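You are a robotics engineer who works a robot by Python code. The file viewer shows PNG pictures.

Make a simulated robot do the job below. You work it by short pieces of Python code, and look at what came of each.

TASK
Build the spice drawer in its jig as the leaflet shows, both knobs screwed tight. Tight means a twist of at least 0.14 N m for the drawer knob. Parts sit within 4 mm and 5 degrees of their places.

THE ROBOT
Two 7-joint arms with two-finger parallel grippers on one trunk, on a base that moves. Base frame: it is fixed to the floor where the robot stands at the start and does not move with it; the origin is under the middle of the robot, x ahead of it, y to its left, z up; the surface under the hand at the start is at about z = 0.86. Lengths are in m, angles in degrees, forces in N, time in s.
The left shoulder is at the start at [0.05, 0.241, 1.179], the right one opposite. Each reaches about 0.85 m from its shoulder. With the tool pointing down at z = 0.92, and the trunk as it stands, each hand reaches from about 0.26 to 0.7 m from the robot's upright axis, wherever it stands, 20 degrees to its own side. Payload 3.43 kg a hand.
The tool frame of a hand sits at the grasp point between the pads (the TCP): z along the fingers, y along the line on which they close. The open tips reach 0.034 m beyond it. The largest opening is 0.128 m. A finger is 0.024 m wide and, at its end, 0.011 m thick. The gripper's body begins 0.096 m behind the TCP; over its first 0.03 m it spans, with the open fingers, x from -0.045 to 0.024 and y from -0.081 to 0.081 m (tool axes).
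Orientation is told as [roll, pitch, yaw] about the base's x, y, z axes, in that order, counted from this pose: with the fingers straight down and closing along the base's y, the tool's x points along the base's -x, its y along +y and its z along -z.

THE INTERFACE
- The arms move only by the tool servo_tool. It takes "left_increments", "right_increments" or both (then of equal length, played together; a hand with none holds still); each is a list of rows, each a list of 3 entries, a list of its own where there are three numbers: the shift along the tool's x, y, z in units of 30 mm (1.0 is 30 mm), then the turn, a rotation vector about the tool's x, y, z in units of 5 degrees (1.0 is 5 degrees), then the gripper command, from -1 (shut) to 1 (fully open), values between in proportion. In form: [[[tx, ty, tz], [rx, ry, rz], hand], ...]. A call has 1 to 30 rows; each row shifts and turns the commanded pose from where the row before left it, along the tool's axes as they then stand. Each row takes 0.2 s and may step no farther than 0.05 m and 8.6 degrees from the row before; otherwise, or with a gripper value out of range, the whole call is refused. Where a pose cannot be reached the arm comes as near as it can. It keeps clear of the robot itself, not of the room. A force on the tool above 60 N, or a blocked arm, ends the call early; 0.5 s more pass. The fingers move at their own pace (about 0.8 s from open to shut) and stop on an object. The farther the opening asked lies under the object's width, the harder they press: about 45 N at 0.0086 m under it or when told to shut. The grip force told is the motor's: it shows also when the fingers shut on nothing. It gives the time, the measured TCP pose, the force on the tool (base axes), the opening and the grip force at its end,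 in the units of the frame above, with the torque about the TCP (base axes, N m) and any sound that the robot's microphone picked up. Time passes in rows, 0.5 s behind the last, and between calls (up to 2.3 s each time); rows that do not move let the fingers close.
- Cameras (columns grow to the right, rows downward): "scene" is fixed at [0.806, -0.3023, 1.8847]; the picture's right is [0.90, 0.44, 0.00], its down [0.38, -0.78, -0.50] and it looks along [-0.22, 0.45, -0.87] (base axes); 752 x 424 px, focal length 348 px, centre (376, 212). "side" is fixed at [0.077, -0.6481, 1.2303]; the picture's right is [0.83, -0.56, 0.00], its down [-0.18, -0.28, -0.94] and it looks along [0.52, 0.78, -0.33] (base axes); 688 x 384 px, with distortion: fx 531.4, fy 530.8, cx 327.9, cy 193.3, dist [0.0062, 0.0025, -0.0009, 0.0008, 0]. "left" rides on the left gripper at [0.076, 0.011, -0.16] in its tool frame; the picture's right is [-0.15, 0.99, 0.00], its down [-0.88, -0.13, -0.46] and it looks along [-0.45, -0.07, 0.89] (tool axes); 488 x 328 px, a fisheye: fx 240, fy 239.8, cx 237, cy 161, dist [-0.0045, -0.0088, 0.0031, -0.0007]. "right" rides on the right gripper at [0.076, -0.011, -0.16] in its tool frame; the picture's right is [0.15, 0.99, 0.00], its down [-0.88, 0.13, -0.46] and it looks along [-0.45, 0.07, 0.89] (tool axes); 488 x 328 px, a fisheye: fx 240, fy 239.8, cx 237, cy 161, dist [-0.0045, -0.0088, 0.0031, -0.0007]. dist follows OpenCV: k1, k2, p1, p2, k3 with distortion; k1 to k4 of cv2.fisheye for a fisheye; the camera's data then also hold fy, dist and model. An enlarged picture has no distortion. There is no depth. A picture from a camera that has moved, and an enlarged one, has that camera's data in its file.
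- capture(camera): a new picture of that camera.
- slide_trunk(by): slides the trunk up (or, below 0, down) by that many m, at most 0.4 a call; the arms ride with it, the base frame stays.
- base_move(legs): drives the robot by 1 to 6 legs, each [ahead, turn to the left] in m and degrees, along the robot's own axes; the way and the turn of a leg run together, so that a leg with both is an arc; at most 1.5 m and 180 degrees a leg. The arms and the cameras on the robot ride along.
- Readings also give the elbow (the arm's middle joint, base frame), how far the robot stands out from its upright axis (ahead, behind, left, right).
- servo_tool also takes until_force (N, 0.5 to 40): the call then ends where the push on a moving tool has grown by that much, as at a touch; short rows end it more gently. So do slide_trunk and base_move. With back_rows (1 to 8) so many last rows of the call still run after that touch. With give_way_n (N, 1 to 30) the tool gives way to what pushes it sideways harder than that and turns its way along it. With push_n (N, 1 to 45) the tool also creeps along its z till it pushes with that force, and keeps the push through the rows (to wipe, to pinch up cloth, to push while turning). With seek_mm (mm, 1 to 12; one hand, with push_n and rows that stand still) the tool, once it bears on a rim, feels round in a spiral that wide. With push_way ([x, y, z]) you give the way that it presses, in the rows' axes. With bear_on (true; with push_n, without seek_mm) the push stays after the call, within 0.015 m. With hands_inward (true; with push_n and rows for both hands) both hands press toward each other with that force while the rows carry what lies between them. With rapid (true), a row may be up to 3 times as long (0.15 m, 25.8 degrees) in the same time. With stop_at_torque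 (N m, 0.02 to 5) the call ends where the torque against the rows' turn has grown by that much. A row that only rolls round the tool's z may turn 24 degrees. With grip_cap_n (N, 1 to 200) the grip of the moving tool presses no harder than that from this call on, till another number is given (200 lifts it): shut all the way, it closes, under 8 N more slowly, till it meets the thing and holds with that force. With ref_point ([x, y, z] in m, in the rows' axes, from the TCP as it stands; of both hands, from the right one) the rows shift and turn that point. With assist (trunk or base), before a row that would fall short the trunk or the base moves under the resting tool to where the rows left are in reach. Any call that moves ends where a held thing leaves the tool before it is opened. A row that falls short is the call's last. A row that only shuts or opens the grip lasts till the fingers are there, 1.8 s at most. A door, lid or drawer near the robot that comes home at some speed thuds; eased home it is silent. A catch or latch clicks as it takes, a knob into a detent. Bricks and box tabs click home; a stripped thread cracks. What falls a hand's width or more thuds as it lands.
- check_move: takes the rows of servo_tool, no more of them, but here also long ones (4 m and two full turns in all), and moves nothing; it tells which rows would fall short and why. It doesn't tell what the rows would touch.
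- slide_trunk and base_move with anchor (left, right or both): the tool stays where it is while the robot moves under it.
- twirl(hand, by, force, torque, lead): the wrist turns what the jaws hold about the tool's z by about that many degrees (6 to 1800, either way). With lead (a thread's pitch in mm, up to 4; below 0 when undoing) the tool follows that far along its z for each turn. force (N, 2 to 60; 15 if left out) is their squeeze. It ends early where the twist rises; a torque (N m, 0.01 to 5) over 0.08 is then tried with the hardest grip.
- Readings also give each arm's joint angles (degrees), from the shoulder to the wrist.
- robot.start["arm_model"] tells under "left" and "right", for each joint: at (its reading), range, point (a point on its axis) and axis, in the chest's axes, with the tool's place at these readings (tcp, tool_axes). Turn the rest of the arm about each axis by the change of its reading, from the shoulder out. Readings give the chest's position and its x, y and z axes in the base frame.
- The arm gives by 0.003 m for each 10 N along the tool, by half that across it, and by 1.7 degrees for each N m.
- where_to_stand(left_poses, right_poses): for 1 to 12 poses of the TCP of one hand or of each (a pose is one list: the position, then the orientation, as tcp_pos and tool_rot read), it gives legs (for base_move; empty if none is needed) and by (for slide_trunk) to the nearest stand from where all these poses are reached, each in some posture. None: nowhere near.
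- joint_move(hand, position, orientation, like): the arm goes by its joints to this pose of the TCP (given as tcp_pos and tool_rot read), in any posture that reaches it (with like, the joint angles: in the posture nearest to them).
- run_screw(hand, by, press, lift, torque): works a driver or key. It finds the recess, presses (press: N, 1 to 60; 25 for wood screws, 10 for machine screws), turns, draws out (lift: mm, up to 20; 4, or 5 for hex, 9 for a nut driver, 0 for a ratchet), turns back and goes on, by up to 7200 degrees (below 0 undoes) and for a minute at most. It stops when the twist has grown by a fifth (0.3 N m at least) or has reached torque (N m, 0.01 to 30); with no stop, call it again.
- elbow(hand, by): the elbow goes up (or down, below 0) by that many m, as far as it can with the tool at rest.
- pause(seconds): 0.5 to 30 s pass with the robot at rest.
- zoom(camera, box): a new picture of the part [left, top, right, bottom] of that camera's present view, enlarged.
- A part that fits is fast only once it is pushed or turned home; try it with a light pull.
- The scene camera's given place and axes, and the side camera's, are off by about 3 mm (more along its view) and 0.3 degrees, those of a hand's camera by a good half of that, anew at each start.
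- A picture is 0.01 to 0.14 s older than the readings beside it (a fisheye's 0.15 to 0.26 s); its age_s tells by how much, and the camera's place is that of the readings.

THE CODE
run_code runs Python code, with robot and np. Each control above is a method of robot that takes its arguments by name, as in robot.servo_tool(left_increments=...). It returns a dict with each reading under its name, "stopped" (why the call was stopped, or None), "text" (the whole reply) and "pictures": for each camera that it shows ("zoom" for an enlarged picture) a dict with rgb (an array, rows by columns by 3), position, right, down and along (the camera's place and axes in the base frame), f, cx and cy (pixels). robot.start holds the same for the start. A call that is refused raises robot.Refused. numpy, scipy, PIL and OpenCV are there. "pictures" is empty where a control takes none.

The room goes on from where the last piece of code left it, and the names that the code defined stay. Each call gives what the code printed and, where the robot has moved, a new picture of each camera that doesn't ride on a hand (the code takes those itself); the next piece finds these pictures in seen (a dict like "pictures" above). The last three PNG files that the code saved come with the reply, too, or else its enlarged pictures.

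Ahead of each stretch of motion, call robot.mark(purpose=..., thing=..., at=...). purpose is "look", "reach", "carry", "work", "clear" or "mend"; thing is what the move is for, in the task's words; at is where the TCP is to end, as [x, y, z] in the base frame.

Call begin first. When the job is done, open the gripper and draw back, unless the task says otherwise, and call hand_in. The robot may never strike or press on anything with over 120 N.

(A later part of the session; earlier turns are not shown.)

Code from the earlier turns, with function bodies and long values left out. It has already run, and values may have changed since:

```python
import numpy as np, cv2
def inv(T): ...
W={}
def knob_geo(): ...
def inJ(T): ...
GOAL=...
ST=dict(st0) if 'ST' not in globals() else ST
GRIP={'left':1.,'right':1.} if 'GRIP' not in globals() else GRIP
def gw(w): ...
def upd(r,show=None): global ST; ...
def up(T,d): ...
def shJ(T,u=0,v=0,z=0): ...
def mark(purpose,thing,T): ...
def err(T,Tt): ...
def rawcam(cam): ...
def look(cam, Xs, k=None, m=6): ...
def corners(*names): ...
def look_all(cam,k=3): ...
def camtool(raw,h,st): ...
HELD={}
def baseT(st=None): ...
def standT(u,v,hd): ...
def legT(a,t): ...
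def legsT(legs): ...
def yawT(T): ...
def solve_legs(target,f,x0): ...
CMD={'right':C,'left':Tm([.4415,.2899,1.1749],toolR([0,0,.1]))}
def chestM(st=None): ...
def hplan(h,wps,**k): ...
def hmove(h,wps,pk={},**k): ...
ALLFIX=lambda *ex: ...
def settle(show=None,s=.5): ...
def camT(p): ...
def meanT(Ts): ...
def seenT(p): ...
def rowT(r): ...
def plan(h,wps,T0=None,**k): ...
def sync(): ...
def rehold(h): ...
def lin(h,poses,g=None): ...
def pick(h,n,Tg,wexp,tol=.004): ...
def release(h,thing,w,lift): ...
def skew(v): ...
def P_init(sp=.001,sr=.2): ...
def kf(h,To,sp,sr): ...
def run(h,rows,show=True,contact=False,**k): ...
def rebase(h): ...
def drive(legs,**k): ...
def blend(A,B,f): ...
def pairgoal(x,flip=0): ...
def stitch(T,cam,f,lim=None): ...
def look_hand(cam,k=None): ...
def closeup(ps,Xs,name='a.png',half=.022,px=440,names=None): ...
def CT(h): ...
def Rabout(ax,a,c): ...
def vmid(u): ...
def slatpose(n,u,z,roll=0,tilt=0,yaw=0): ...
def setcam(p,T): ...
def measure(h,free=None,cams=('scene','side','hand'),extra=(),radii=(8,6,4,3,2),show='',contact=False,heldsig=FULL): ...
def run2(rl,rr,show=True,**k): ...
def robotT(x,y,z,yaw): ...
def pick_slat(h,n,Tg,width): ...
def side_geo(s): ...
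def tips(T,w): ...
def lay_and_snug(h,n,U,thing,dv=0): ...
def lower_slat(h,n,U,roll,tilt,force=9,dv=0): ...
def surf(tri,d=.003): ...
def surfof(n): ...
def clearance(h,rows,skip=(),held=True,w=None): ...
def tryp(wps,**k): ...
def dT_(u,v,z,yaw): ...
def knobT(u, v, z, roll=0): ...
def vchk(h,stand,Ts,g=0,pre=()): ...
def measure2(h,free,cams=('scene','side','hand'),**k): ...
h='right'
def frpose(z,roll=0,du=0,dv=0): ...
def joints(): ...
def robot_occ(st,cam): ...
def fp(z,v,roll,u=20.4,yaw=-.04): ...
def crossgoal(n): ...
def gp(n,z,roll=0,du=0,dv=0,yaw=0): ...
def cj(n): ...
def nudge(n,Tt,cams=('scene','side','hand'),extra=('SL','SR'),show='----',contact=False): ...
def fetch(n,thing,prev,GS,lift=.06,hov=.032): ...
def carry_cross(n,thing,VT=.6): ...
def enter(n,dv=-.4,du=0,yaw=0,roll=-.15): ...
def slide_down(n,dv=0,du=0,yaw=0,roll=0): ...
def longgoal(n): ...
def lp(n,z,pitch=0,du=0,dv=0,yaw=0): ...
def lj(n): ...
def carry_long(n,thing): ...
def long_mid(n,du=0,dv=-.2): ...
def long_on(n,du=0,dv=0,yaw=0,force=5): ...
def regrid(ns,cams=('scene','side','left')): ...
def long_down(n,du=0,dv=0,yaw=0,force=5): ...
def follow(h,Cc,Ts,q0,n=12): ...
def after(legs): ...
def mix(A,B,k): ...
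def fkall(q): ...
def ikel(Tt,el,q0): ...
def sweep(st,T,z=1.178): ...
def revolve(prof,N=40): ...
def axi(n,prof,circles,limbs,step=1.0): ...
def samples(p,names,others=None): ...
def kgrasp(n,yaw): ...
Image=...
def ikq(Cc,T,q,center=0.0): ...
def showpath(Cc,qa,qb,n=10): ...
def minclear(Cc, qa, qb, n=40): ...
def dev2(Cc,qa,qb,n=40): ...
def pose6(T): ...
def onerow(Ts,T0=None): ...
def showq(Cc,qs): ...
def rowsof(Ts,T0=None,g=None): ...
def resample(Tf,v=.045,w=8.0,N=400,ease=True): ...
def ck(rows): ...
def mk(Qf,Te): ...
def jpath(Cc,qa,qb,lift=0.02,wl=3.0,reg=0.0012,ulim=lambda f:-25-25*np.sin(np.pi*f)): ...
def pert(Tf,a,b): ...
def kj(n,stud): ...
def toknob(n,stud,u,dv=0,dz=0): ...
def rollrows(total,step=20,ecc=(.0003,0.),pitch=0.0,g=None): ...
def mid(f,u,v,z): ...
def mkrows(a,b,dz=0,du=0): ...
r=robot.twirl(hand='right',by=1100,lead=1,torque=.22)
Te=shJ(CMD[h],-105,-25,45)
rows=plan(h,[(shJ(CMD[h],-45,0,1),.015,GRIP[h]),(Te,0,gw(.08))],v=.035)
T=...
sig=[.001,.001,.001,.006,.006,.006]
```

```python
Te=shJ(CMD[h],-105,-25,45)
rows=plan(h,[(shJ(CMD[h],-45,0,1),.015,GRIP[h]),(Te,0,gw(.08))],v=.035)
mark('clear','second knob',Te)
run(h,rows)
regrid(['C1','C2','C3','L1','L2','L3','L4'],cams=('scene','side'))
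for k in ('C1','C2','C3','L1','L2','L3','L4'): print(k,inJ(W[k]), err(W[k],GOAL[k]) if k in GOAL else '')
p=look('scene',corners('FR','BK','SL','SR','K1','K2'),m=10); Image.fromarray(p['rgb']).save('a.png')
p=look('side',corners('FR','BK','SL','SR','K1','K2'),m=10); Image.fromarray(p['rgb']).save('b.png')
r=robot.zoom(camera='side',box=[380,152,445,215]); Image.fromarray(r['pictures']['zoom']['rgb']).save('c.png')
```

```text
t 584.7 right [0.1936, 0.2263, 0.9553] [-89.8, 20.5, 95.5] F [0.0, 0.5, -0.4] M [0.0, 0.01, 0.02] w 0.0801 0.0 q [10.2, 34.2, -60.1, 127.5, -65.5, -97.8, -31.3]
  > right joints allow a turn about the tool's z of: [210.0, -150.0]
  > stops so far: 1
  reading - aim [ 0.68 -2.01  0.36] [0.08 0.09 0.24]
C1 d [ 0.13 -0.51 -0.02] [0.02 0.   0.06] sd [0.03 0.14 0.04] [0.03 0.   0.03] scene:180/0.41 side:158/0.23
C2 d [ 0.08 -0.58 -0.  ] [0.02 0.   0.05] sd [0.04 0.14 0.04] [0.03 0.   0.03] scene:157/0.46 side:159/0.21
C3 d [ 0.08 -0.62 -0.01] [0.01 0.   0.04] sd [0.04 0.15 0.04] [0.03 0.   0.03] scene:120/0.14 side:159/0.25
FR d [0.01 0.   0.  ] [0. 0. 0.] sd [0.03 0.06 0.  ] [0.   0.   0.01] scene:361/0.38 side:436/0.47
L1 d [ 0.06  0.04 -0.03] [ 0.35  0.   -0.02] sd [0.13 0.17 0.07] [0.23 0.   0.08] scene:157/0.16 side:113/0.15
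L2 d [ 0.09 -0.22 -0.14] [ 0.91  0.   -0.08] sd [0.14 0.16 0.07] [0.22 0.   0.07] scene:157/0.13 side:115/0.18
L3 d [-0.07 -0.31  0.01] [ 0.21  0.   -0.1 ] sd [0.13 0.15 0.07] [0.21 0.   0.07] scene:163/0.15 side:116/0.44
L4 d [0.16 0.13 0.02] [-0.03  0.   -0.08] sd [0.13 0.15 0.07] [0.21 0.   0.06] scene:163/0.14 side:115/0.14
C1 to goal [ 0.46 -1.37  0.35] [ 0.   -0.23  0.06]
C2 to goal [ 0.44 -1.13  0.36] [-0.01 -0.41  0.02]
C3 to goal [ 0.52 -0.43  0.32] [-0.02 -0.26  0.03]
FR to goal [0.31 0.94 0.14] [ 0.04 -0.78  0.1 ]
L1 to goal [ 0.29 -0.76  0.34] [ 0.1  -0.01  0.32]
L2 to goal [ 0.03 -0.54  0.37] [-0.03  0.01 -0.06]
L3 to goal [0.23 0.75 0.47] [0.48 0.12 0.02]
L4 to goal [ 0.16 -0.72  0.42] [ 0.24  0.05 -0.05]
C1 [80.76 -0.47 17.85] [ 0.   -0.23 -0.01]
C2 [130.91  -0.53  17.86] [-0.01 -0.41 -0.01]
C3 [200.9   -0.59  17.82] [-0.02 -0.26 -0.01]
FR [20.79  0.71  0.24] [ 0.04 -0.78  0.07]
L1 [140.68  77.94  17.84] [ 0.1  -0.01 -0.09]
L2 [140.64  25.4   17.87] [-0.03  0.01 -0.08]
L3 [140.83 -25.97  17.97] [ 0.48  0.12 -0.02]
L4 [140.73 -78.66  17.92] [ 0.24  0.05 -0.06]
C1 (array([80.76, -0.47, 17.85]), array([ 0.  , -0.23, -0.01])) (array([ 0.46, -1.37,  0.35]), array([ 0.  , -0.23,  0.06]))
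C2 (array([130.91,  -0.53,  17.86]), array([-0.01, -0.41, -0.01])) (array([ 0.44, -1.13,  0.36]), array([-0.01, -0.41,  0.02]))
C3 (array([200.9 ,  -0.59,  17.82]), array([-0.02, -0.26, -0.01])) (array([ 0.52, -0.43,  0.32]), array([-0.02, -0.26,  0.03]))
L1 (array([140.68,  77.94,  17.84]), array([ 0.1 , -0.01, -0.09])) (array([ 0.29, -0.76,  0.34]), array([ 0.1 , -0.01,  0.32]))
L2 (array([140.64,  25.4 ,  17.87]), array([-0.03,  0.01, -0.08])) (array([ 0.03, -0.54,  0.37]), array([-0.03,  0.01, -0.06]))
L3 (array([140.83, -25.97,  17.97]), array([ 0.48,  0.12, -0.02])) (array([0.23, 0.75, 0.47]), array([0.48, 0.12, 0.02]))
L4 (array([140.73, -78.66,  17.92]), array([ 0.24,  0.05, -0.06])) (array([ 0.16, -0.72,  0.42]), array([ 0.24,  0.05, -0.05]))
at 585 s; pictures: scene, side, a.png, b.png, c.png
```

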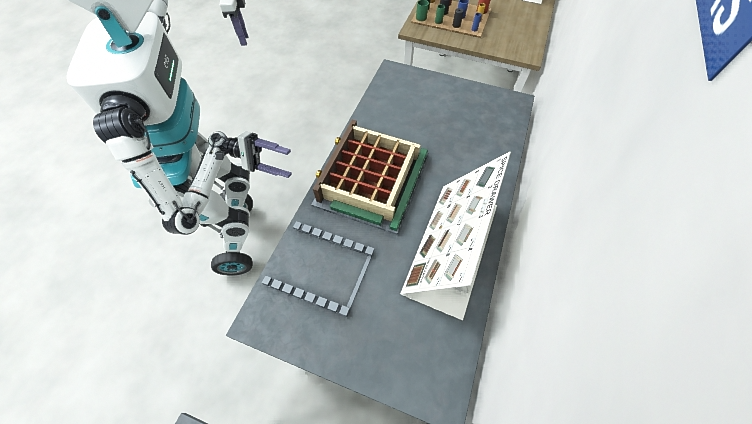

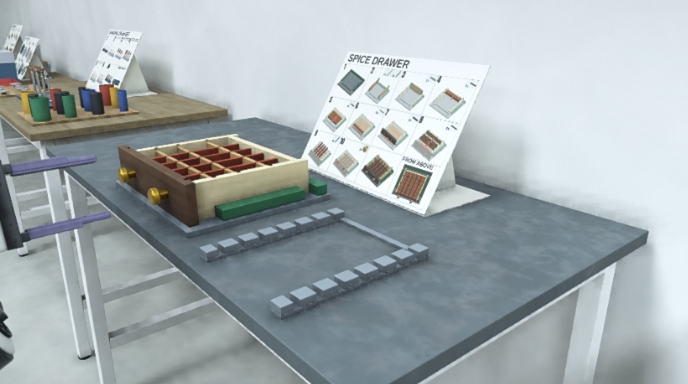

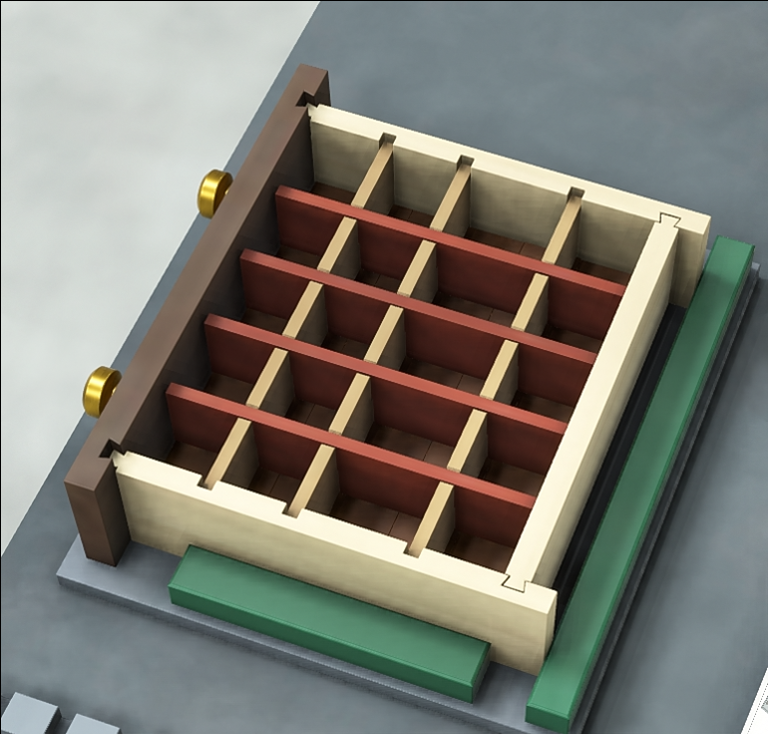

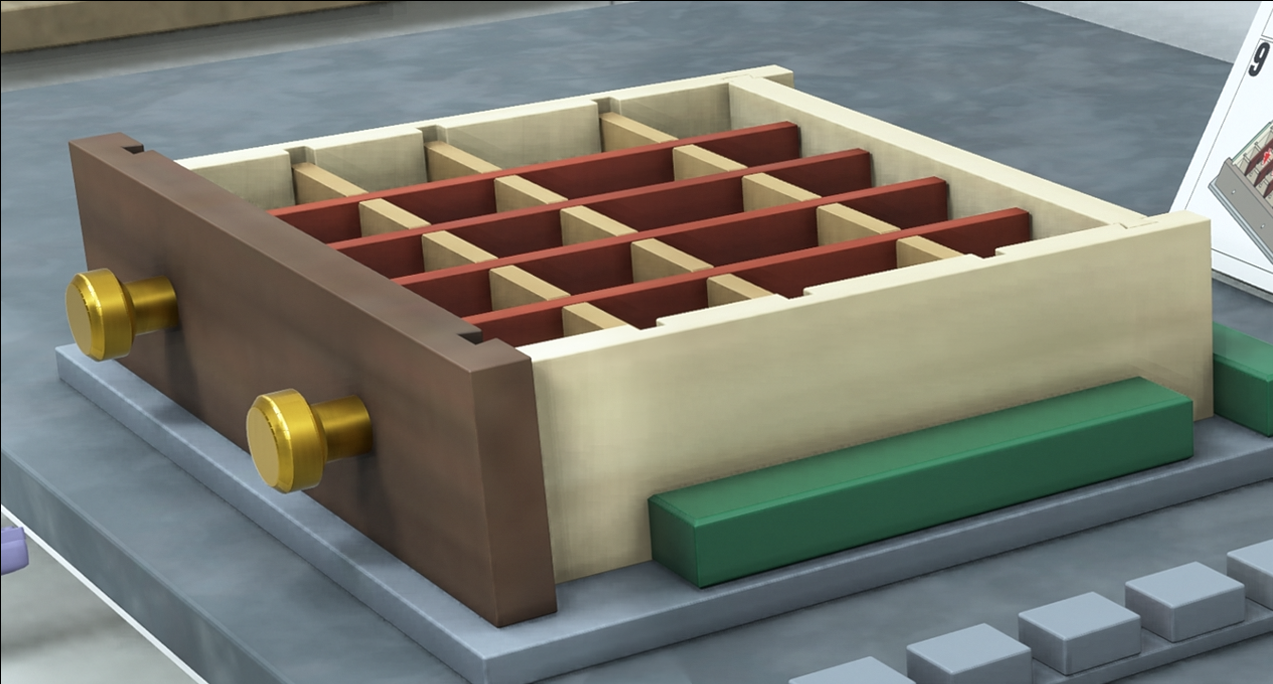

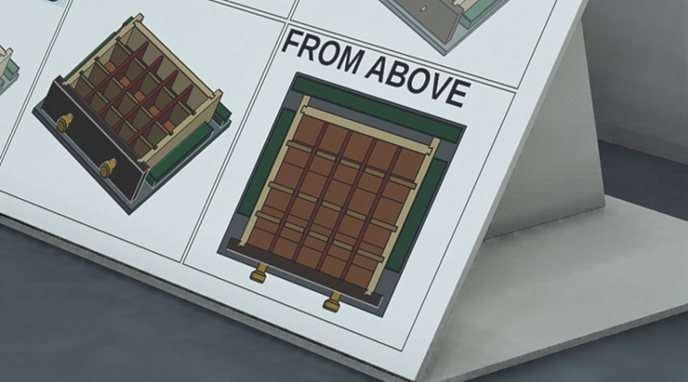

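Request:
hand_in()

```text
Handed in.
```

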